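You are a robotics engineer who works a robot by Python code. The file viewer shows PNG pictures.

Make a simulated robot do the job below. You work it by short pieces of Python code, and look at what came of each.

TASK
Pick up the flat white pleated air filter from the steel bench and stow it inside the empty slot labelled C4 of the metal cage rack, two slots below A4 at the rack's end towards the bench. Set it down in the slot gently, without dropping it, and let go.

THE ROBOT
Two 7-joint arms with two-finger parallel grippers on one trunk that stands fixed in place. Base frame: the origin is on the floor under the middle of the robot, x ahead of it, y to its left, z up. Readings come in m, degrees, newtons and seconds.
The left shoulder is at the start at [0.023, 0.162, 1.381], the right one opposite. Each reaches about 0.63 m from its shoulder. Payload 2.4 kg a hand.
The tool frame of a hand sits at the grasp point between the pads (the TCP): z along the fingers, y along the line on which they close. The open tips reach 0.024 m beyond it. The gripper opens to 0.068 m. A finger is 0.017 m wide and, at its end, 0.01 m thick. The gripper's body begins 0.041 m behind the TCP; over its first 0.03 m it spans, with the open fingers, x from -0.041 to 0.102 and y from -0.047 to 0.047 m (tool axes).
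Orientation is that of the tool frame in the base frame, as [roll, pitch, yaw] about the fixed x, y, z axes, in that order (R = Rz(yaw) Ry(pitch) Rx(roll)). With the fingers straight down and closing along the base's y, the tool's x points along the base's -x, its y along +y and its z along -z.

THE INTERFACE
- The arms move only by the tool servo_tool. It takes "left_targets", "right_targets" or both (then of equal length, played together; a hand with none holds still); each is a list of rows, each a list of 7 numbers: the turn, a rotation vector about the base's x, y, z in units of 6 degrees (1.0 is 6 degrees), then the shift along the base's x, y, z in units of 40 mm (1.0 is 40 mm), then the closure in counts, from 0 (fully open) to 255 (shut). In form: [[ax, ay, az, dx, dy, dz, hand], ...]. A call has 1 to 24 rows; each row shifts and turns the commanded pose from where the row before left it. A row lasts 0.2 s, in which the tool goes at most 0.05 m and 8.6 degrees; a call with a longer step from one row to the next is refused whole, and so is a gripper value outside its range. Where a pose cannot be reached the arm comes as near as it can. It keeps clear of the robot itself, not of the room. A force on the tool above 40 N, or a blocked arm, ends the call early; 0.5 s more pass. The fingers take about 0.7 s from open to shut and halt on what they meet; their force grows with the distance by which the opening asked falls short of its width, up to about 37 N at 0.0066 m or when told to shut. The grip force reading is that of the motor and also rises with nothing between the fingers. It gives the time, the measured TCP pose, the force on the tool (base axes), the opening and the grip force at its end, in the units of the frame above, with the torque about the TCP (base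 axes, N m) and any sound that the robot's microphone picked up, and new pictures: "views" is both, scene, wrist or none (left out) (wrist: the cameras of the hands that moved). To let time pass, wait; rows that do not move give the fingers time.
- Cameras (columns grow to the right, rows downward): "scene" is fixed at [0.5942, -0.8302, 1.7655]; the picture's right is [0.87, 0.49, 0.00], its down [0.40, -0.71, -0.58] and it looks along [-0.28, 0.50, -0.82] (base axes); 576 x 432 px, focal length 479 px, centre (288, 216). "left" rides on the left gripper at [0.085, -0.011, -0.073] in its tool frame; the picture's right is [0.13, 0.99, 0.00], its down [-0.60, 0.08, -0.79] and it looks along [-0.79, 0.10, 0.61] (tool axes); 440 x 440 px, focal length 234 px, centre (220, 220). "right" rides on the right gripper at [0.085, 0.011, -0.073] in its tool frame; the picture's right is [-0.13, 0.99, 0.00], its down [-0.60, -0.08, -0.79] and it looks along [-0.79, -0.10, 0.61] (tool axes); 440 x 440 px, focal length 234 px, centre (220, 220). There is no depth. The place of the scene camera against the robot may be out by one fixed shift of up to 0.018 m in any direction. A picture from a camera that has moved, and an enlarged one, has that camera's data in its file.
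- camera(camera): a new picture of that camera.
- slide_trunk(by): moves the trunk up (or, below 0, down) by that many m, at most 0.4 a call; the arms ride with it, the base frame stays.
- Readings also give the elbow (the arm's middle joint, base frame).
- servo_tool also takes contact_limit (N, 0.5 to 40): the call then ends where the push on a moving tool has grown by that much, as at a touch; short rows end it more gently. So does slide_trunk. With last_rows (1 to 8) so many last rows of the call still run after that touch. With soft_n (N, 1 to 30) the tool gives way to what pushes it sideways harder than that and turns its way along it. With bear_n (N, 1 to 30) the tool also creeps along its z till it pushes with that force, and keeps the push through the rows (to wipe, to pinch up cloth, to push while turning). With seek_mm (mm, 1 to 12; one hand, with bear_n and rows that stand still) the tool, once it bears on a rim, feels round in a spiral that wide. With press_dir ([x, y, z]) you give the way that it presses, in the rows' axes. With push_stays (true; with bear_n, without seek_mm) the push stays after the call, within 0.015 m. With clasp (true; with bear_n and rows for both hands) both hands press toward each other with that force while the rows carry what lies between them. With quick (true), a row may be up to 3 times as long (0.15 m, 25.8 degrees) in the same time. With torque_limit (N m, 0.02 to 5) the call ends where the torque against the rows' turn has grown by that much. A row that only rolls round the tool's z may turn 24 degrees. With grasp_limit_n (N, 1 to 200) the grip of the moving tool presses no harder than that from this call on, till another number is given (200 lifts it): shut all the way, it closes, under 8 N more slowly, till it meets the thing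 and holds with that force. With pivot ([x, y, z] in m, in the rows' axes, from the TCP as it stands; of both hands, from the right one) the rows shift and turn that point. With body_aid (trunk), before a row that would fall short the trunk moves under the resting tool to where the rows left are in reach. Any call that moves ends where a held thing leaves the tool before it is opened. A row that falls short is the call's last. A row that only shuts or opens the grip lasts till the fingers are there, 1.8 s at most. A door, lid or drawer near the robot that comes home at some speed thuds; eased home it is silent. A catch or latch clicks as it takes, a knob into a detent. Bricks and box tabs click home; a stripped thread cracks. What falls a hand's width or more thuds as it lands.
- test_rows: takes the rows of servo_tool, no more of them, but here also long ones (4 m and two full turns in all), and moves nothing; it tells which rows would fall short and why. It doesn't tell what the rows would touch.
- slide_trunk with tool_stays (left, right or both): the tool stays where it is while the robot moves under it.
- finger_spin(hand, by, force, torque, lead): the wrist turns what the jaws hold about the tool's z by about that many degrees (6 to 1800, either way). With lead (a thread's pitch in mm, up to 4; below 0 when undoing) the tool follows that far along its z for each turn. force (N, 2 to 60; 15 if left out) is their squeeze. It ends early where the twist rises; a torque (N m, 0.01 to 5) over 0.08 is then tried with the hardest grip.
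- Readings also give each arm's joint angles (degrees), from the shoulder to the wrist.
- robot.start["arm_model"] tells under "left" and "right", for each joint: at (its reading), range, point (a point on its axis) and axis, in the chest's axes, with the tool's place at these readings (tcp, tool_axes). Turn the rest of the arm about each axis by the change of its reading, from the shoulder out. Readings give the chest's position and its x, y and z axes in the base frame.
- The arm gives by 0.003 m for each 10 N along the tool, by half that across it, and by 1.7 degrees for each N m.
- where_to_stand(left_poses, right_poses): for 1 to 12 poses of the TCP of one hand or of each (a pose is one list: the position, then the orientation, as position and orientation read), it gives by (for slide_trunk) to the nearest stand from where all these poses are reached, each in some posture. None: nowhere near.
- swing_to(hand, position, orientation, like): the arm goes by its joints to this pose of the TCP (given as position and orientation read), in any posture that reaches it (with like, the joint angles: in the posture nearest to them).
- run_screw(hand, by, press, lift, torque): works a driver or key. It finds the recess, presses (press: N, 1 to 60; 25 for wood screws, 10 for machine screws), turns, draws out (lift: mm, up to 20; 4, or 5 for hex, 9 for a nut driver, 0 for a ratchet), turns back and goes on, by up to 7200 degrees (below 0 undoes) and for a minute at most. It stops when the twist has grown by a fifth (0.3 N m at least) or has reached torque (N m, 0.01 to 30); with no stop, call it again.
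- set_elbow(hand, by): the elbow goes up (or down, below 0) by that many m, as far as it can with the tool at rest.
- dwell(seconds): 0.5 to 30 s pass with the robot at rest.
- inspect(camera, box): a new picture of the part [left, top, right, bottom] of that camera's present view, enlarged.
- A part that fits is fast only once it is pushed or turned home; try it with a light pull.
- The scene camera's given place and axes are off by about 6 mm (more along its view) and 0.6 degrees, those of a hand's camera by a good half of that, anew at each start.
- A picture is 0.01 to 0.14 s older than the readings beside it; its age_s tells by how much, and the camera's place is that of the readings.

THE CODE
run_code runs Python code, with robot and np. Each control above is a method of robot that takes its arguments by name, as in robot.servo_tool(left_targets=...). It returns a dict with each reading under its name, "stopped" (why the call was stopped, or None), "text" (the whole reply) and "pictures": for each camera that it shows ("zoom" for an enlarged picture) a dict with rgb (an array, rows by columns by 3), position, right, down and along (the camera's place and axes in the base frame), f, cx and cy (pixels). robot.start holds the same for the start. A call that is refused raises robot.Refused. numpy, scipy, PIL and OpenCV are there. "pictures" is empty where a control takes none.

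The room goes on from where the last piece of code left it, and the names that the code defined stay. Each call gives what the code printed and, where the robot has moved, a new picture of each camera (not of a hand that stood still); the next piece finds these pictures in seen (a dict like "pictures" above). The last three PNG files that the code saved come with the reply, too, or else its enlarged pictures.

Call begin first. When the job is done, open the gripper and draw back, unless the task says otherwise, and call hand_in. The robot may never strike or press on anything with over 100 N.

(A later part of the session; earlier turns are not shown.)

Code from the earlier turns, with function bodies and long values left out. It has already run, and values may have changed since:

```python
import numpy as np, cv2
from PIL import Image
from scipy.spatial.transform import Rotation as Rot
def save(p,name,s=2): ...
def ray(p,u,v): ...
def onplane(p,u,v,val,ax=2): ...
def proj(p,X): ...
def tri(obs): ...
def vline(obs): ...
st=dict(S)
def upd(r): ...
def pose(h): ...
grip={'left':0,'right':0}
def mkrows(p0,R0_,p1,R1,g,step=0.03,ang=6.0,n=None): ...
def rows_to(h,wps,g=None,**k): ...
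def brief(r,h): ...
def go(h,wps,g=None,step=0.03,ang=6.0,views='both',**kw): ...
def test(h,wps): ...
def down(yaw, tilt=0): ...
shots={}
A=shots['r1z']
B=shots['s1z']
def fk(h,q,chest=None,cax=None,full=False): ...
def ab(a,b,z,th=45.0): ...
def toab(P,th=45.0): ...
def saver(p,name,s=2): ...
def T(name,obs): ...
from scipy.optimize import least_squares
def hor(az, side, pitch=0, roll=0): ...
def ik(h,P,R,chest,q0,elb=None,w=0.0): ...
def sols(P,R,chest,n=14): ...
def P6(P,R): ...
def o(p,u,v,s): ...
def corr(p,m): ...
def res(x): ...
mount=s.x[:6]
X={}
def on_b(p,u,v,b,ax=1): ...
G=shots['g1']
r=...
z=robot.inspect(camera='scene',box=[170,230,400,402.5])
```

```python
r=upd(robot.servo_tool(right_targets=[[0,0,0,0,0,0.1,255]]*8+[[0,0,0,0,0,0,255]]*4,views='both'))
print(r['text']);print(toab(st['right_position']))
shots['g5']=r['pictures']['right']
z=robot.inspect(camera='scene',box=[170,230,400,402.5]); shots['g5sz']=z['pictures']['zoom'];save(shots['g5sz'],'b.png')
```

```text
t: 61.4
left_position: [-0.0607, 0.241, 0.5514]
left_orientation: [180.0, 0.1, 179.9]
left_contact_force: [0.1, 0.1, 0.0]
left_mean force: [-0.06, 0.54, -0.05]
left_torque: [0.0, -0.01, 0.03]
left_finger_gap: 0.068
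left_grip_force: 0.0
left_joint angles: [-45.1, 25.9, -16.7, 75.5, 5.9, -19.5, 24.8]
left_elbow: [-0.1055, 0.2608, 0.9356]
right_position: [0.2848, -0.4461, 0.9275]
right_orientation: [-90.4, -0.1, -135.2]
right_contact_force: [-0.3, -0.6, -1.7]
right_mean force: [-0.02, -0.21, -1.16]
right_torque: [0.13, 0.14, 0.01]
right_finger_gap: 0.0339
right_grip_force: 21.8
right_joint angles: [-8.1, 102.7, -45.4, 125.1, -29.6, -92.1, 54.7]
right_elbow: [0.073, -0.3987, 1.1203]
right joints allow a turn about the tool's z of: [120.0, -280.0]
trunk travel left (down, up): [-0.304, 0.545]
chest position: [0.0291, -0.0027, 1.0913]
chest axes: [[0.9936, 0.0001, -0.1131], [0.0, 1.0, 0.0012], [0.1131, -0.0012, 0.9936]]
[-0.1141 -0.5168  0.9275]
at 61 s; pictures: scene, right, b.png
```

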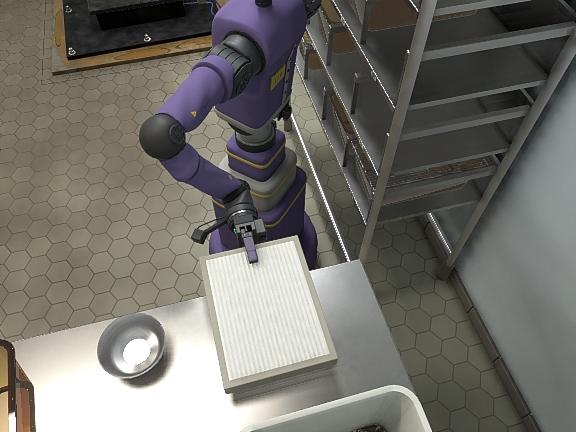

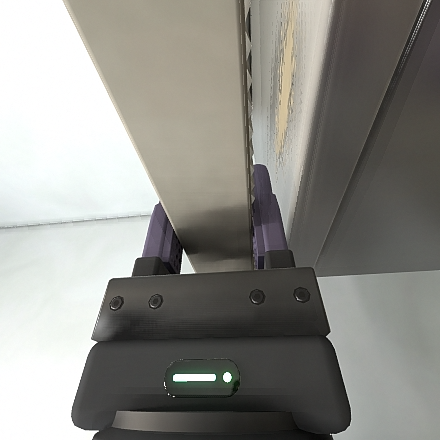

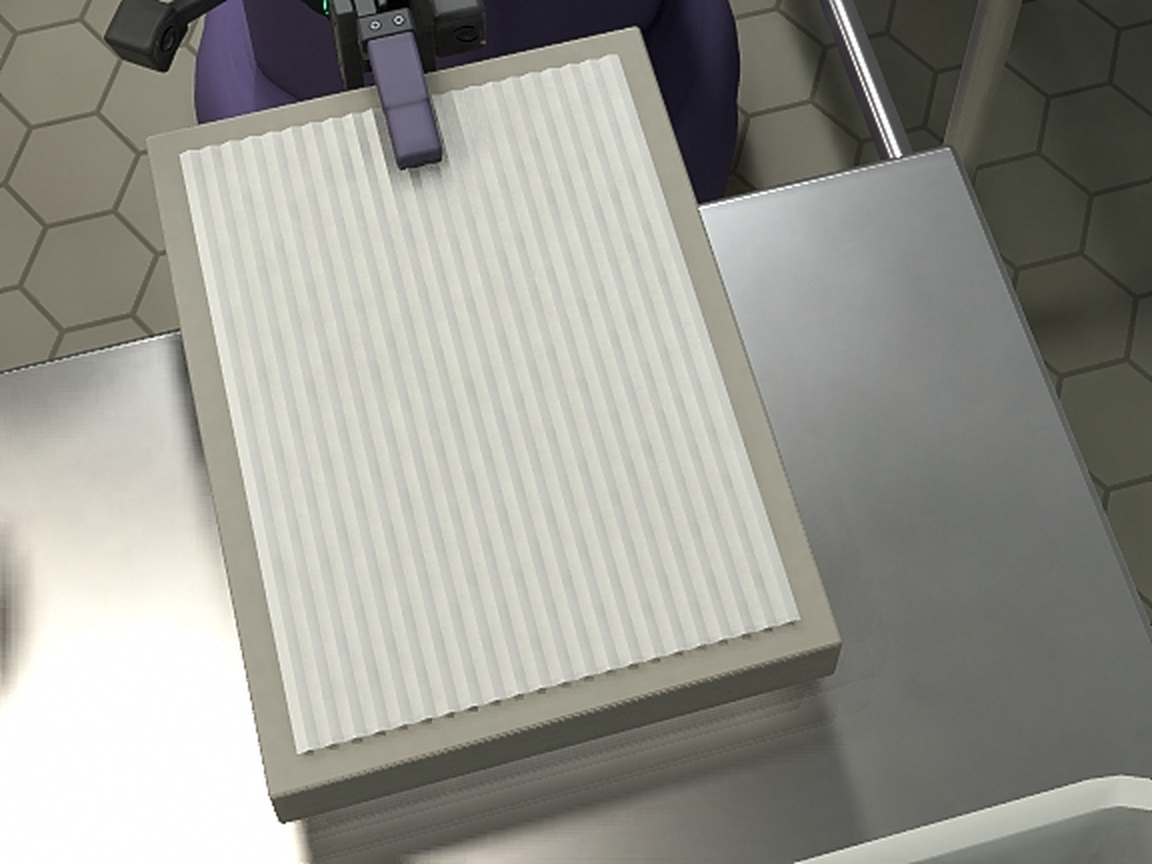

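```python
from scipy.optimize import minimize
def fcorn(a,b,th):
    u=np.array([np.cos(np.radians(th)),np.sin(np.radians(th))]);v=np.array([-u[1],u[0]]);c=np.array([a,b])
    return [c-0.0145*u-0.1*v,c+0.2455*u-0.1*v,c+0.2455*u+0.1*v,c-0.0145*u+0.1*v]
def sdist(pt,a,b,th):
    u=np.array([np.cos(np.radians(th)),np.sin(np.radians(th))]);v=np.array([-u[1],u[0]]);d=np.array(pt)-[a,b]
    q=np.abs([d@u-0.1155,d@v])-[0.13,0.1]
    return np.linalg.norm(np.maximum(q,0))+min(max(q),0)
Rp=[(x,y) for x in np.linspace(0.285,0.297,4) for y in(-0.247,-0.251,-0.255)]
Lp=[(x,y) for x in np.linspace(0.285,0.297,4) for y in(-0.023,-0.019,-0.015)]
def clear(a,b,th):
    return min(min(sdist(p,a,b,th) for p in Rp),sdist((0.288,-0.274),a,b,th)-0.018),min(sdist(p,a,b,th) for p in Lp),sdist((0.004,-0.004),a,b,th)-0.052
def bcen(a,th): return -0.135-(0.291-a)*np.tan(np.radians(th))
ins=[(0.0,12),(0.02,12),(0.04,11),(0.06,9),(0.08,7),(0.10,5),(0.12,3),(0.14,1.5),(0.16,0),(0.20,0),(0.245,0)]
for a,th in ins: print(a,th,round(bcen(a,th),4),np.round(clear(a,bcen(a,th),th),4))
carry=[(ab(-0.11,-0.47,0.935),hor(-45,-1)),(ab(-0.07,-0.41,0.935),hor(-15,-1)),(ab(-0.035,-0.37,0.93),hor(15,-1)),(ab(-0.02,-0.34,0.92),hor(45,-1)),(ab(-0.02,-0.32,0.805),hor(50,-1)),(ab(-0.005,bcen(-0.005,12),0.80),hor(57,-1))]
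for P,R in carry:
    a,b,_=toab(P);zz=R.as_matrix()[:,2];th=np.degrees(np.arctan2(zz[1],zz[0]))-45;print(np.round([a,b,th],3),np.round(clear(a,b,th),3),np.round(fcorn(a,b,th),3).tolist())
t=test('right',carry+[(ab(a,bcen(a,th),0.80),hor(45+th,-1)) for a,th in ins[2::2]]+[(ab(0.245,-0.135,0.775),hor(45,-1))])
```

```text
0.0 12 -0.1969 [0.0227 0.0703 0.0358]
0.02 12 -0.1926 [0.0086 0.0501 0.0358]
0.04 11 -0.1838 [0.0088 0.028  0.0314]
0.06 9 -0.1716 [0.0097 0.0116 0.0237]
0.08 7 -0.1609 [0.0104 0.0104 0.0253]
0.1 5 -0.1517 [0.0111 0.0111 0.036 ]
0.12 3 -0.144 [0.0115 0.0115 0.0526]
0.14 1.5 -0.139 [0.0118 0.0118 0.072 ]
0.16 0 -0.135 [0.012  0.012  0.0929]
0.2 0 -0.135 [0.012  0.012  0.1321]
0.245 0 -0.135 [0.012  0.012  0.1766]
[ -0.11  -0.47 -90.  ] [0.331 0.524 0.4  ] [[-0.21, -0.455], [-0.21, -0.716], [-0.01, -0.716], [-0.01, -0.455]]
[ -0.07  -0.41 -60.  ] [0.26  0.426 0.291] [[-0.164, -0.447], [-0.034, -0.673], [0.139, -0.573], [0.009, -0.347]]
[ -0.035  -0.37  -30.   ] [0.127 0.361 0.22 ] [[-0.098, -0.449], [0.128, -0.579], [0.228, -0.406], [0.002, -0.276]]
[-0.02 -0.34  0.  ] [0.044 0.225 0.184] [[-0.034, -0.44], [0.226, -0.44], [0.225, -0.24], [-0.035, -0.24]]
[-0.02 -0.32  5.  ] [0.047 0.189 0.161] [[-0.026, -0.421], [0.233, -0.398], [0.216, -0.199], [-0.043, -0.222]]
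[-0.005 -0.198 12.   ] [0.025 0.075 0.036] [[0.002, -0.299], [0.256, -0.245], [0.214, -0.049], [-0.04, -0.103]]
every row is in reach
at 61 s; pictures: scene
```

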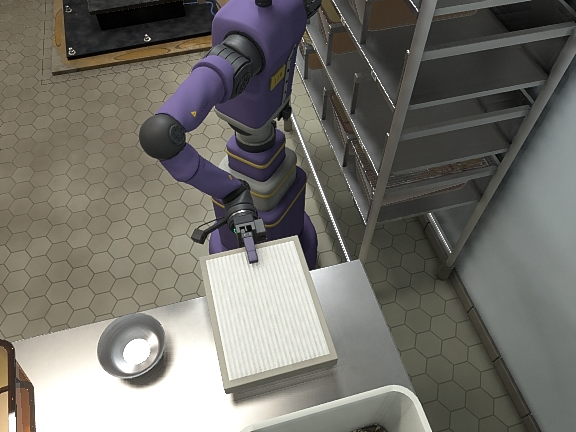

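```python
carry=[(ab(-0.11,-0.47,0.935),hor(-45,-1)),(ab(-0.07,-0.41,0.935),hor(-15,-1)),(ab(-0.04,-0.37,0.93),hor(15,-1)),(ab(-0.035,-0.34,0.92),hor(45,-1))]
r=go('right',carry,step=0.012,ang=3)
print(toab(st['right_position']))
```

```text
t 69.2 stopped None | pos [0.2147, -0.2646, 0.9191] ori [-90.0, 0.0, -45.3] F [0.5, -0.4, -1.2] T [-0.1, 0.15, -0.01] gap 0.0339 gf 22.3 elbow [0.1037, -0.3894, 1.1438] q [-29.1, 113.7, -53.7, 118.7, -120.8, -86.4, 81.0] chest [0.029, -0.0024, 1.0913]
[-0.0353 -0.3389  0.9191]
at 69 s; pictures: scene, right
```

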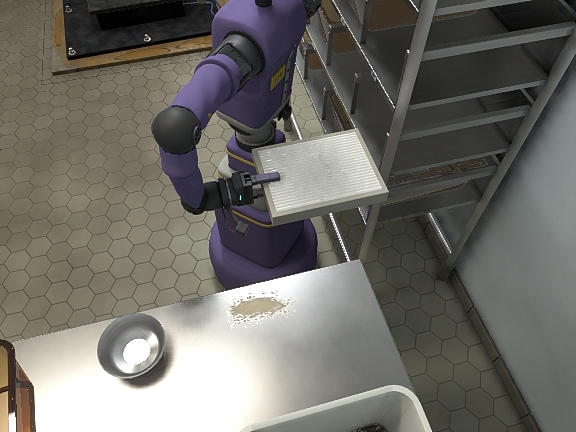

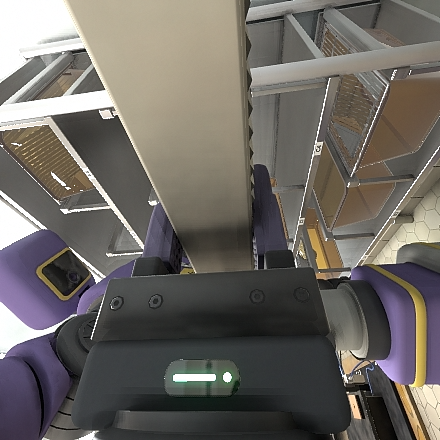

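```python
z=robot.inspect(camera='scene',box=[210,270,330,360]);save(z['pictures']['zoom'],'c.png',1.3)
z=robot.inspect(camera='scene',box=[230,105,410,240]); shots['h1']=z['pictures']['zoom'];save(shots['h1'],'a.png');h1pose=pose('right')
r=go('right',[(ab(-0.035,-0.32,0.805),hor(50,-1)),(ab(-0.025,-0.24,0.80),hor(56,-1))],step=0.012,ang=3)
print(toab(st['right_position']))
z=robot.inspect(camera='scene',box=[230,85,410,220]); shots['h2']=z['pictures']['zoom'];save(shots['h2'],'b.png');h2pose=pose('right')
```

```text
t 73.1 stopped None | pos [0.1524, -0.1885, 0.8009] ori [-89.8, -0.2, -33.6] F [0.2, 0.9, -1.3] T [-0.13, 0.1, 0.05] gap 0.0339 gf 22.4 elbow [0.012, -0.3852, 1.0083] q [-30.5, 73.4, -42.5, 101.6, -156.2, -63.7, 88.5] chest [0.028, -0.0012, 1.0919]
[-0.0255 -0.2411  0.8009]
at 73 s; pictures: scene, right, c.png, a.png, b.png
```

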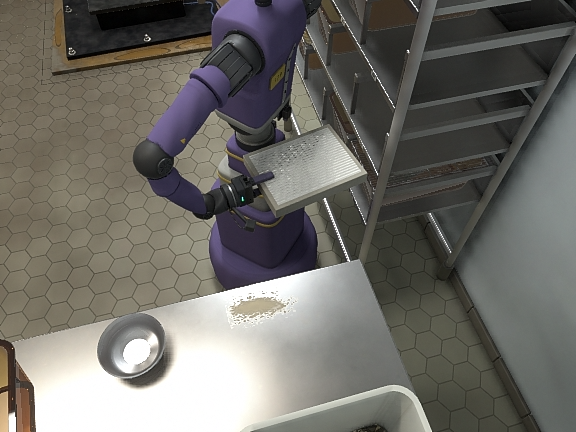

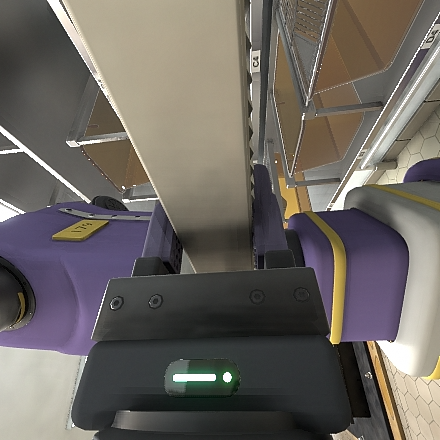

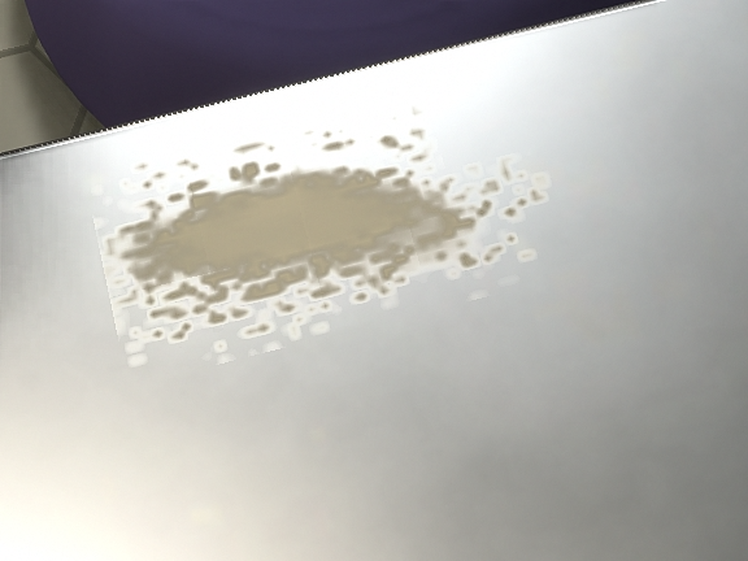

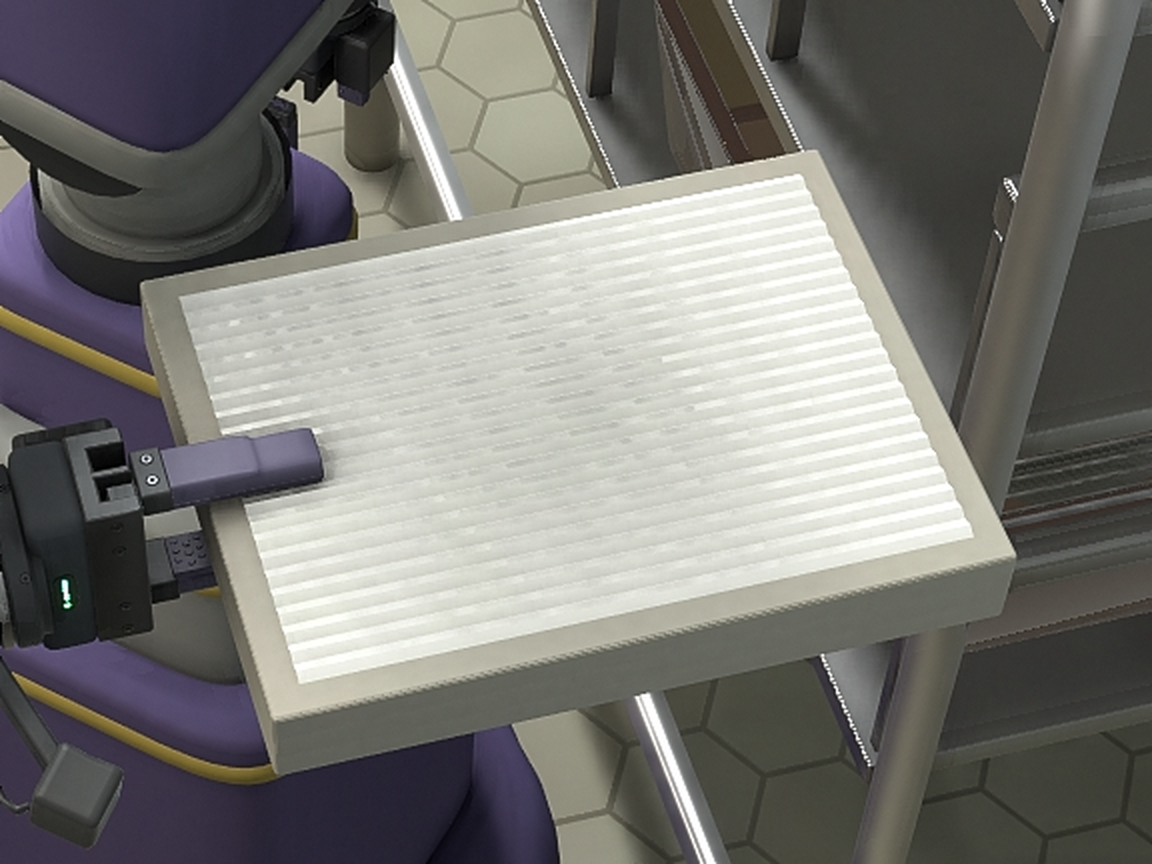

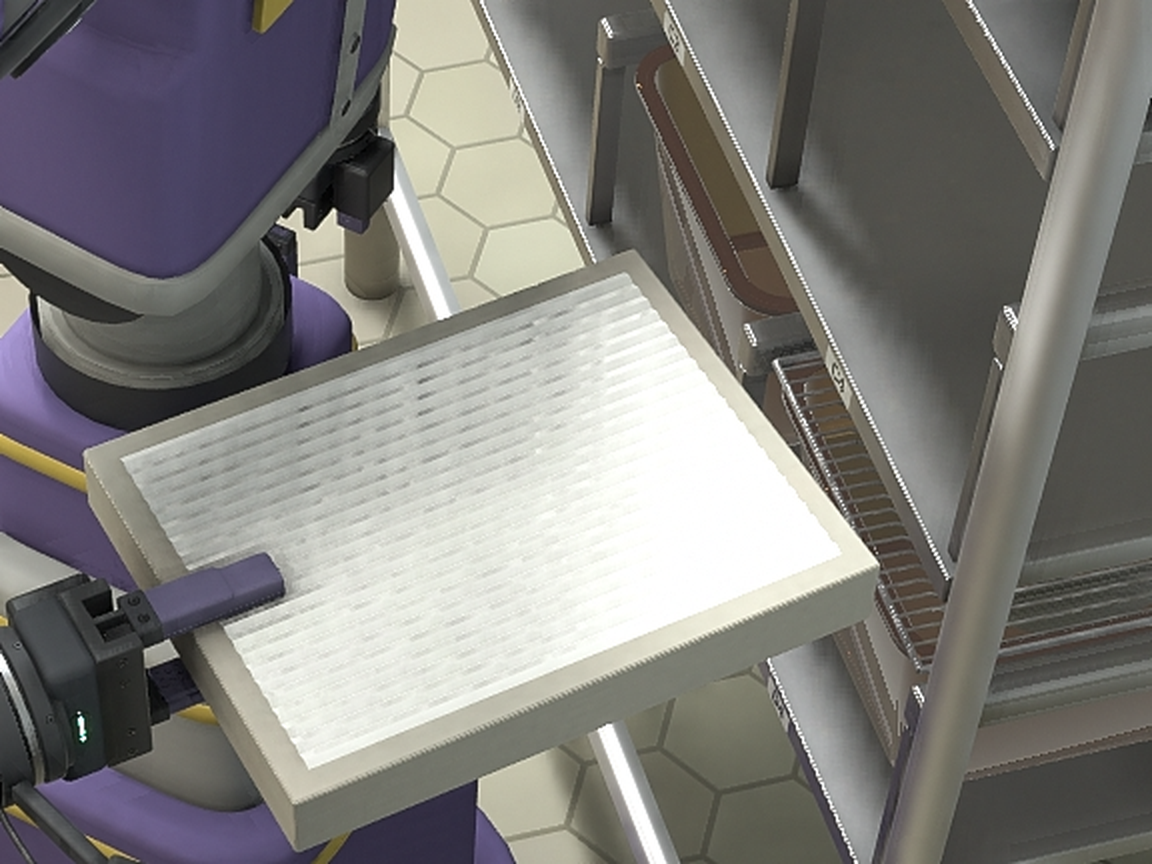

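```python
def fpts(P,R,g):
    # g: dx,dy,dz (mm), rx,ry,rz (deg) of the filter in the tool frame; top corners RL,FL,FR,RR
    loc=np.array([[-0.1,-0.016,-0.0145],[-0.1,-0.016,0.2455],[0.1,-0.016,0.2455],[0.1,-0.016,-0.0145]])
    return R.apply(Rot.from_rotvec(np.radians(g[3:6])).apply(loc)+g[:3]/1000)+P
obsF=[(shots['g5sz'],(np.array([0.2848,-0.4461,0.9275]),Rot.from_euler('xyz',[-90.4,-0.1,-135.2],degrees=True)),[(639,27),(842,644),(272,799),(146,137)]),
(shots['h1'],h1pose,[(140,282),(816,149),(1016,555),(273,722)]),
(shots['h2'],h2pose,[(83,451),(634,249),(879,566),(293,805)])]
H2=shots['h2']
obsP=[(H2,X['Lpost bot'],(772,188)),(H2,X['Lpost bot rear'],(797,184)),(H2,X['label'],(839,385)),(H2,X['corner'],(949,588)),(H2,X['C3'],(674,37)),(B,ab(0.1075,-0.552,0.879),(951,147)),
(B,ab(-0.2135,-0.5025,0.912),(159,178)),(B,ab(-0.014,-0.5025,0.912),(639,68))]
def res2(x):
    m=x[:6];g=x[6:12];out=list(m[:3]/0.7)+list(m[3:6]/15)+list(g[:3]/2)+list(g[3:]/1.5)
    for p,(P,R),uv in obsF:
        for Xw,w in zip(fpts(P,R,g),uv): out+=list((proj(corr(p,m),Xw)-np.array(w)/2)*479/p['f']/0.5)
    for p,Xw,w in obsP: out+=list((proj(corr(p,m),Xw)-np.array(w)/2)*479/p['f']/0.5)
    return np.array(out)
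s=least_squares(res2,np.zeros(12),loss='soft_l1');ms=s.x[:6];gf=s.x[6:]
print(ms,gf);print(np.round(s.fun[12:]*0.5,1).reshape(-1,2).tolist())
print(toab(fpts(*pose('right'),gf)))
```

```text
[-0.4895 -0.2269 -0.7559 -5.5477 -5.7616 12.3599] [ 0.3064  2.6145 -2.6575  0.1598 -0.483  -0.2031]
[[-0.0, -0.1], [0.4, 0.2], [-0.2, 0.0], [-0.0, -0.0], [-0.3, 0.1], [-0.1, 0.1], [-0.1, 0.4], [-0.3, -0.2], [-0.0, -0.0], [0.1, -0.4], [0.5, -0.3], [0.4, -0.0], [-0.1, 0.4], [-0.3, 0.8], [-0.0, -0.9], [-0.4, -1.3], [0.7, 0.5], [-0.4, -0.3], [0.2, -0.0], [0.3, 0.3]]
[[-0.063  -0.1469  0.8135]
 [ 0.1915 -0.0934  0.8151]
 [ 0.2326 -0.2891  0.8165]
 [-0.0218 -0.3426  0.8149]]
at 73 s; pictures: none, as the robot has not moved
```

```python
def W(a,th,z=0.797,db=0): return (ab(a,bcen(a,th)+db,z),hor(45+th-0.4,-1))
def state():
    P,R=pose('right');a,b,z=toab(P);zz=R.as_matrix()[:,2];th=np.degrees(np.arctan2(zz[1],zz[0]))-45+0.4
    print('a,b,z,th',np.round([a,b,z,th],4),'clear R,L,col',np.round(clear(a,b,th),4))
def look(name='b.png',box=[230,60,420,202.5]):
    z=robot.inspect(camera='scene',box=box)['pictures']['zoom']
    im=cv2.resize(np.array(z['rgb']).astype(np.uint8),None,fx=2,fy=2,interpolation=cv2.INTER_CUBIC)
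    for Xw in fpts(*pose('right'),gf):
        u,v=proj(corr(z,ms),Xw)*2;cv2.circle(im,(int(round(u)),int(round(v))),3,(255,0,0),1)
    Image.fromarray(im).save(name);return z
r=go('right',[W(-0.015,12),W(0.01,12)],step=0.008,ang=2,contact_limit=3)
state();z=look()
```

```text
t 76.3 stopped None | pos [0.1465, -0.129, 0.7982] ori [-89.9, 0.3, -33.8] F [0.2, -0.4, -1.2] T [-0.13, 0.1, 0.02] gap 0.0339 gf 22.2 elbow [0.0051, -0.3758, 0.9843] q [-26.0, 67.2, -48.7, 109.6, -155.8, -51.7, 81.3] chest [0.0293, -0.0009, 1.0899]
a,b,z,th [ 0.0124 -0.1948  0.7982 11.5995] clear R,L,col [0.0126 0.0577 0.0366]
at 76 s; pictures: scene, right, b.png
```

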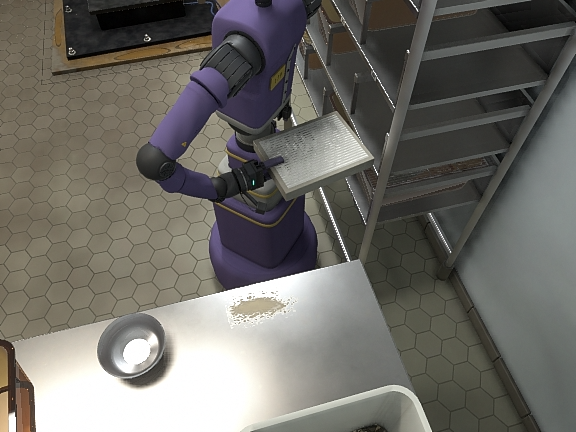

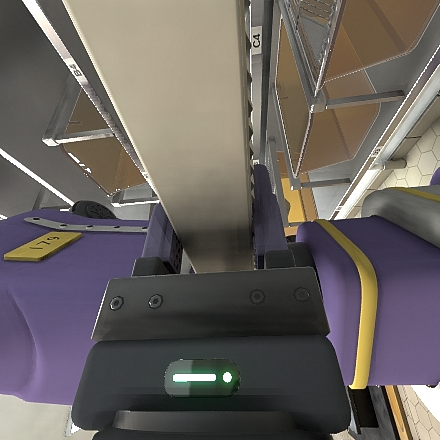

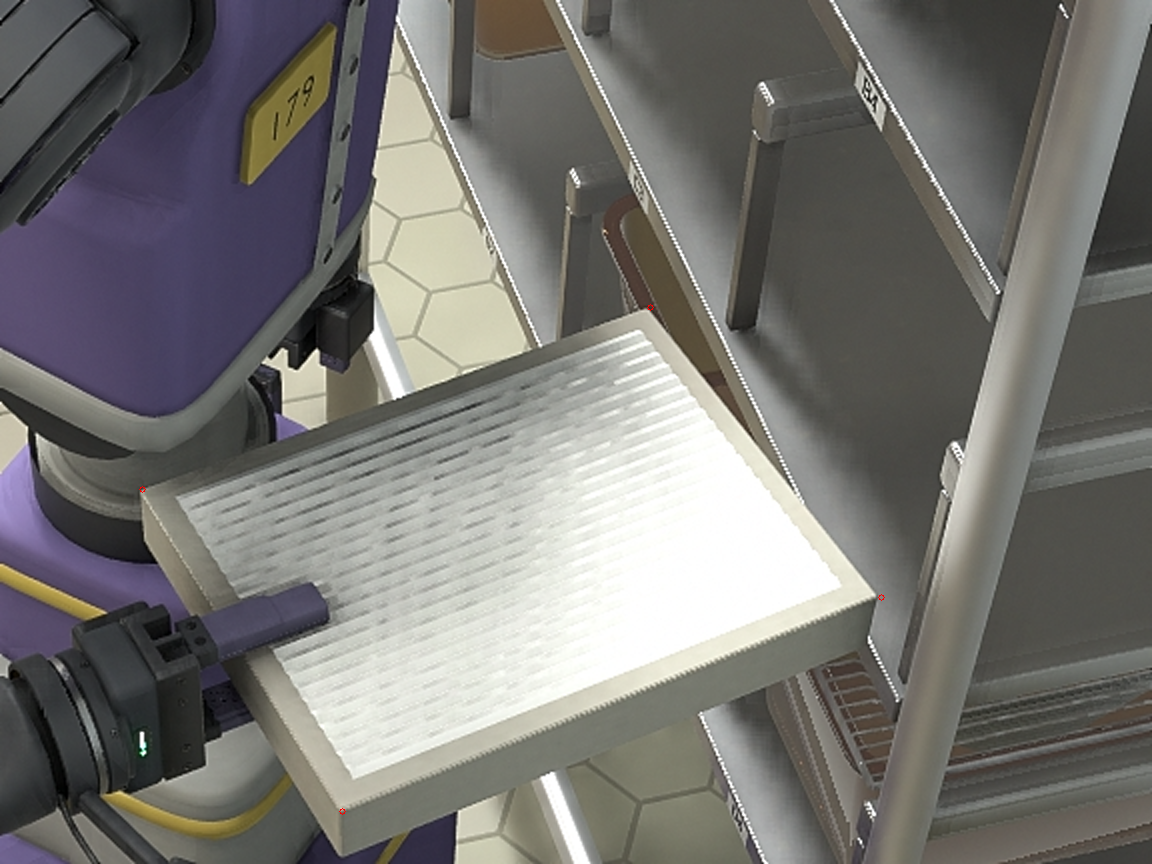

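```python
r=go('right',[W(0.025,12,db=0.002),W(0.04,11,db=0.002),W(0.06,9.3,db=0.001)],step=0.005,ang=1,contact_limit=3)
state();z=look('a.png')
if not r['stopped']:
    r=go('right',[W(0.08,7),W(0.10,5)],step=0.005,ang=1,contact_limit=3)
    state();z=look()
```

```text
t 79.2 stopped None | pos [0.1638, -0.0785, 0.7977] ori [-90.1, 0.1, -35.8] F [0.7, -0.1, -1.1] T [-0.13, 0.08, 0.02] gap 0.0339 gf 21.7 elbow [0.0085, -0.3587, 0.9561] q [-16.2, 59.8, -57.7, 113.4, -148.5, -41.0, 71.6] chest [0.0293, -0.0004, 1.0926]
a,b,z,th [ 0.0603 -0.1713  0.7977  9.6002] clear R,L,col [0.0121 0.0088 0.0235]
t 82.2 stopped None | pos [0.1763, -0.0379, 0.7955] ori [-90.2, -0.2, -40.4] F [0.2, -0.1, -0.8] T [-0.13, 0.05, -0.02] gap 0.0339 gf 21.8 elbow [-0.0062, -0.3281, 0.9248] q [-17.2, 49.2, -55.0, 114.2, -144.3, -32.4, 62.8] chest [0.0293, -0.0001, 1.0926]
a,b,z,th [ 0.0979 -0.1515  0.7955  4.9993] clear R,L,col [0.0115 0.0106 0.0341]
at 82 s; pictures: scene, right, a.png, b.png
```

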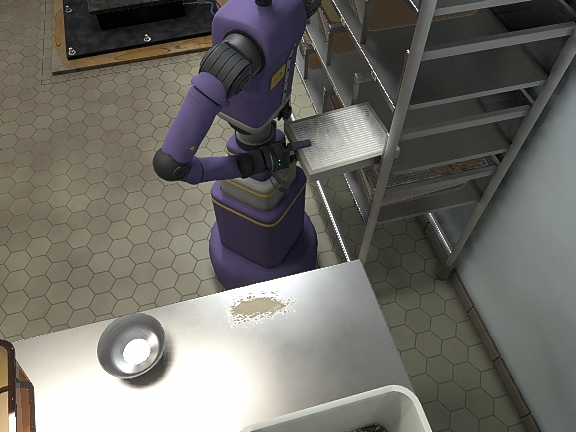

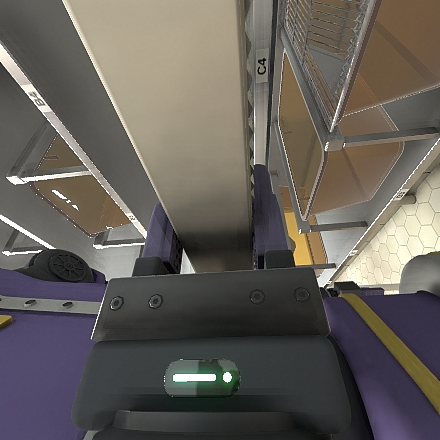

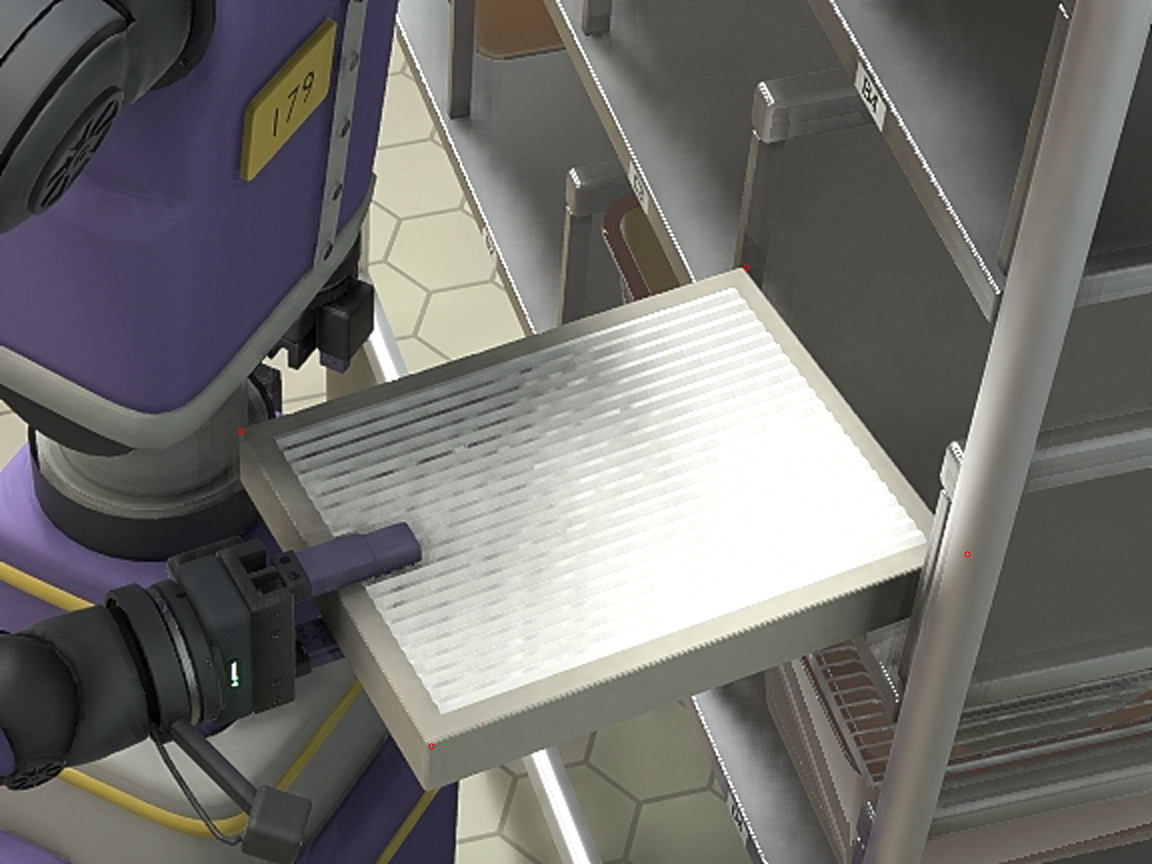

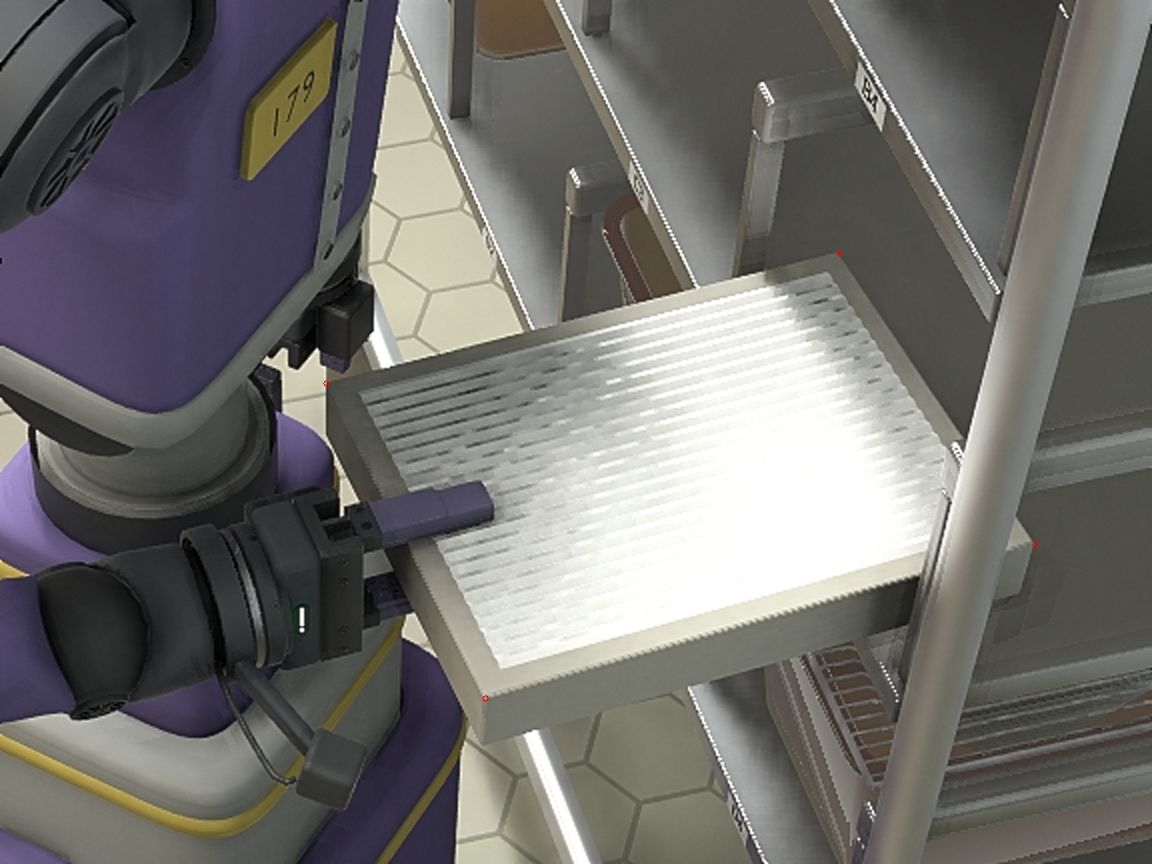

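```python
r=go('right',[W(0.12,3),W(0.14,1.5),W(0.16,0),W(0.20,0)],step=0.005,ang=1,contact_limit=3)
state()
if not r['stopped']:
    r=go('right',[W(0.245,0,z=0.792)],step=0.005,ang=1,contact_limit=3)
    state()
z=look(box=[260,50,450,192.5])
shots['i1']=r['pictures']['right'];save(shots['i1'],'a.png',2.5)
```

```text
t 87.5 stopped None | pos [0.2371, 0.0453, 0.7973] ori [-89.9, 0.3, -45.3] F [1.1, 0.1, -0.3] T [-0.09, 0.1, 0.01] gap 0.0339 gf 21.8 elbow [-0.004, -0.244, 0.8673] q [-10.6, 24.5, -51.0, 107.4, -138.8, -15.8, 51.3] chest [0.0299, 0.001, 1.0917]
a,b,z,th [ 0.1997 -0.1356  0.7973  0.0995] clear R,L,col [0.0115 0.0125 0.1318]
t 90.5 stopped None | pos [0.2683, 0.0774, 0.7932] ori [-89.8, -0.3, -45.3] F [0.1, -0.7, -0.8] T [-0.13, 0.12, 0.01] gap 0.0339 gf 21.5 elbow [0.0196, -0.2104, 0.8573] q [-4.1, 16.4, -51.4, 99.7, -137.9, -12.8, 50.0] chest [0.0301, 0.0012, 1.0917]
a,b,z,th [ 0.2444 -0.135   0.7932  0.101 ] clear R,L,col [0.0121 0.0119 0.1759]
at 90 s; pictures: scene, right, b.png, a.png
```

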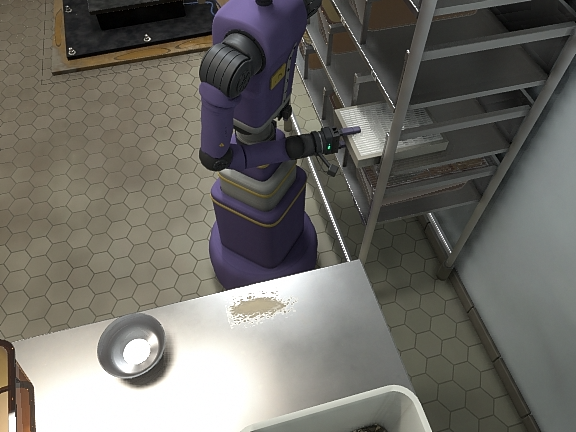

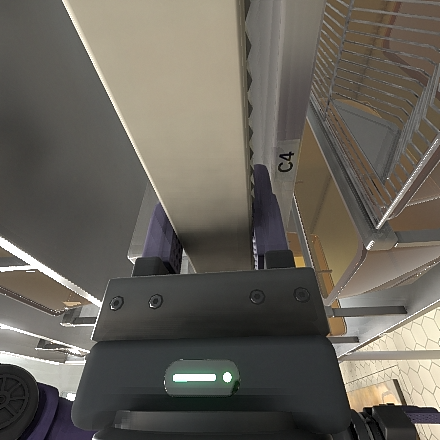

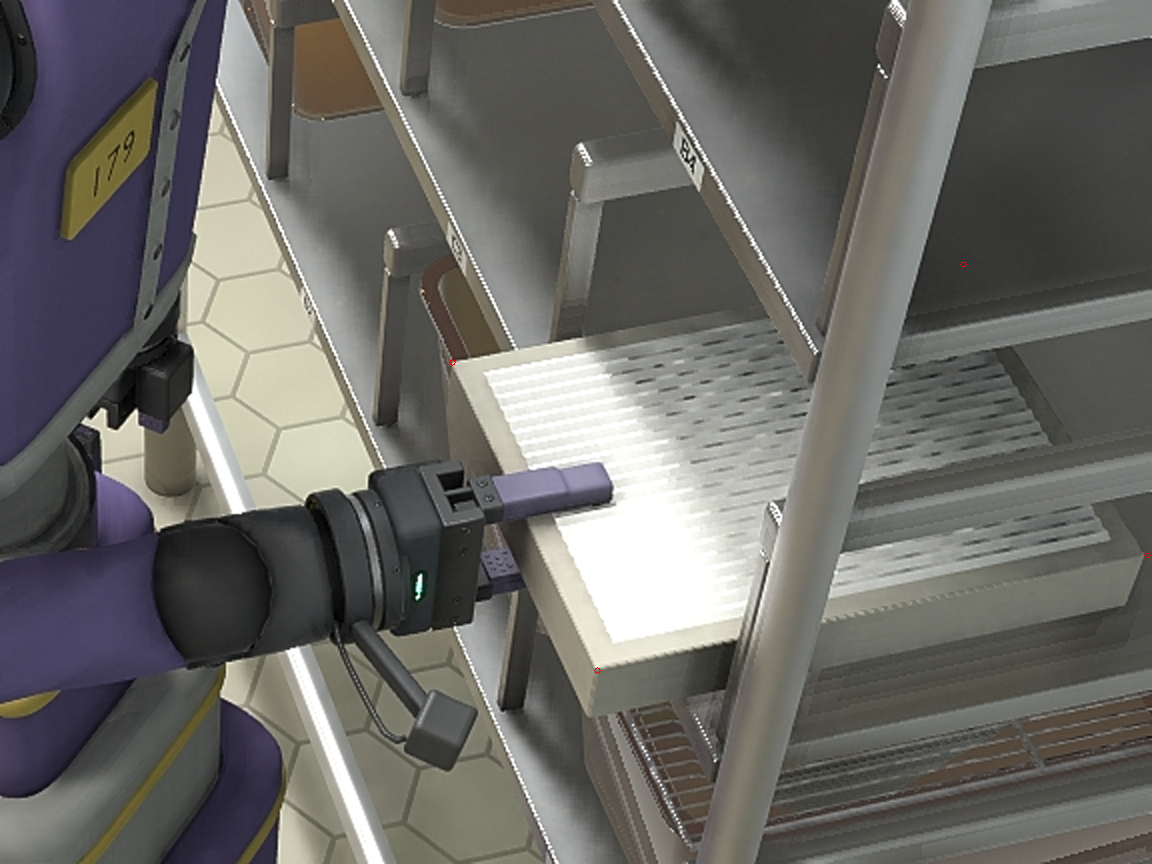

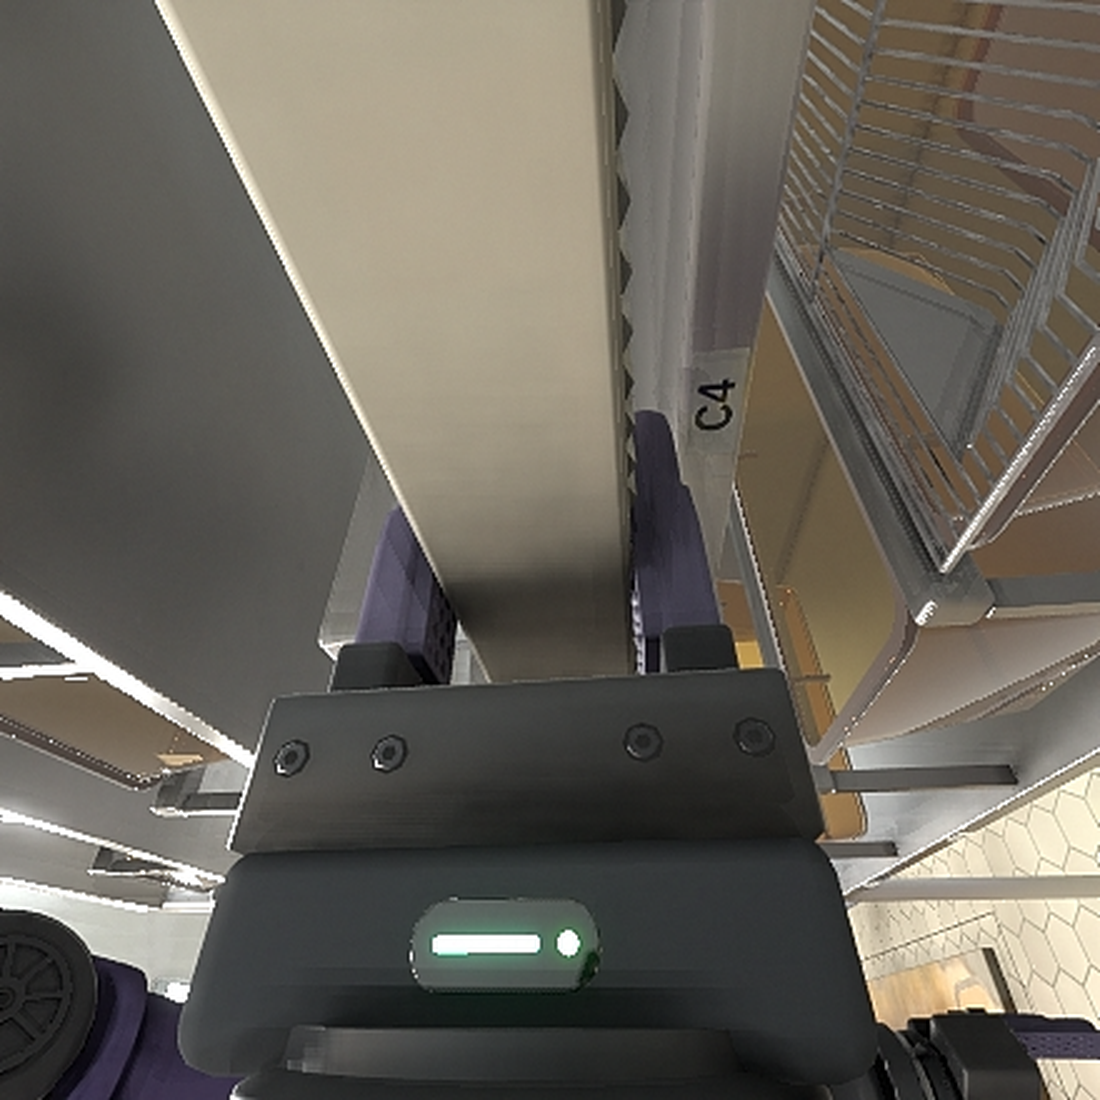

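```python
r=upd(robot.servo_tool(right_targets=[[0,0,0,0,0,-0.025,255]]*20,contact_limit=2.5,views='both'));brief(r,'right');state()
r=upd(robot.dwell(seconds=0.7));print(r['text'])
z=look(box=[260,50,450,192.5])
save(robot.camera(camera='right')['pictures']['right'],'a.png',2.5)
```

```text
t 94.7 stopped stopped in row 19 (right hand): the force on the tool changed by as much as was asked; the commanded pose now lies on the row's line, as far along as the tool got | pos [0.2684, 0.0787, 0.7771] ori [-89.8, -0.1, -45.3] F [0.7, -0.8, 0.3] T [0.03, 0.19, -0.02] gap 0.0339 gf 22.0 elbow [0.0297, -0.2129, 0.8511] q [-1.1, 16.7, -54.9, 94.2, -137.8, -17.8, 52.3] chest [0.0301, 0.001, 1.0917]
a,b,z,th [ 0.2454 -0.1341  0.7771  0.1003] clear R,L,col [0.0129 0.011  0.1768]
t: 95.4
left_position: [-0.0604, 0.2421, 0.5511]
left_orientation: [-179.9, 0.1, 179.9]
left_contact_force: [0.4, 0.7, -0.3]
left_mean force: [-0.01, -0.06, 0.05]
left_torque: [-0.03, 0.0, 0.01]
left_finger_gap: 0.068
left_grip_force: 0.1
left_joint angles: [-44.9, 25.8, -16.8, 75.2, 6.0, -19.4, 24.7]
left_elbow: [-0.109, 0.258, 0.9354]
right_position: [0.2684, 0.0787, 0.7771]
right_orientation: [-89.8, -0.1, -45.3]
right_contact_force: [-0.4, 0.0, 0.6]
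right_mean force: [0.13, -0.57, 0.3]
right_torque: [0.04, 0.19, -0.03]
right_finger_gap: 0.0339
right_grip_force: 22.1
right_joint angles: [-1.1, 16.7, -54.9, 94.2, -137.8, -17.8, 52.3]
right_elbow: [0.0297, -0.2129, 0.8511]
trunk travel left (down, up): [-0.305, 0.545]
chest position: [0.0301, 0.001, 1.0917]
chest axes: [[0.9937, -0.0001, -0.1123], [0.0, 1.0, -0.0009], [0.1123, 0.0009, 0.9937]]
at 95 s; pictures: scene, right, b.png, a.png
```

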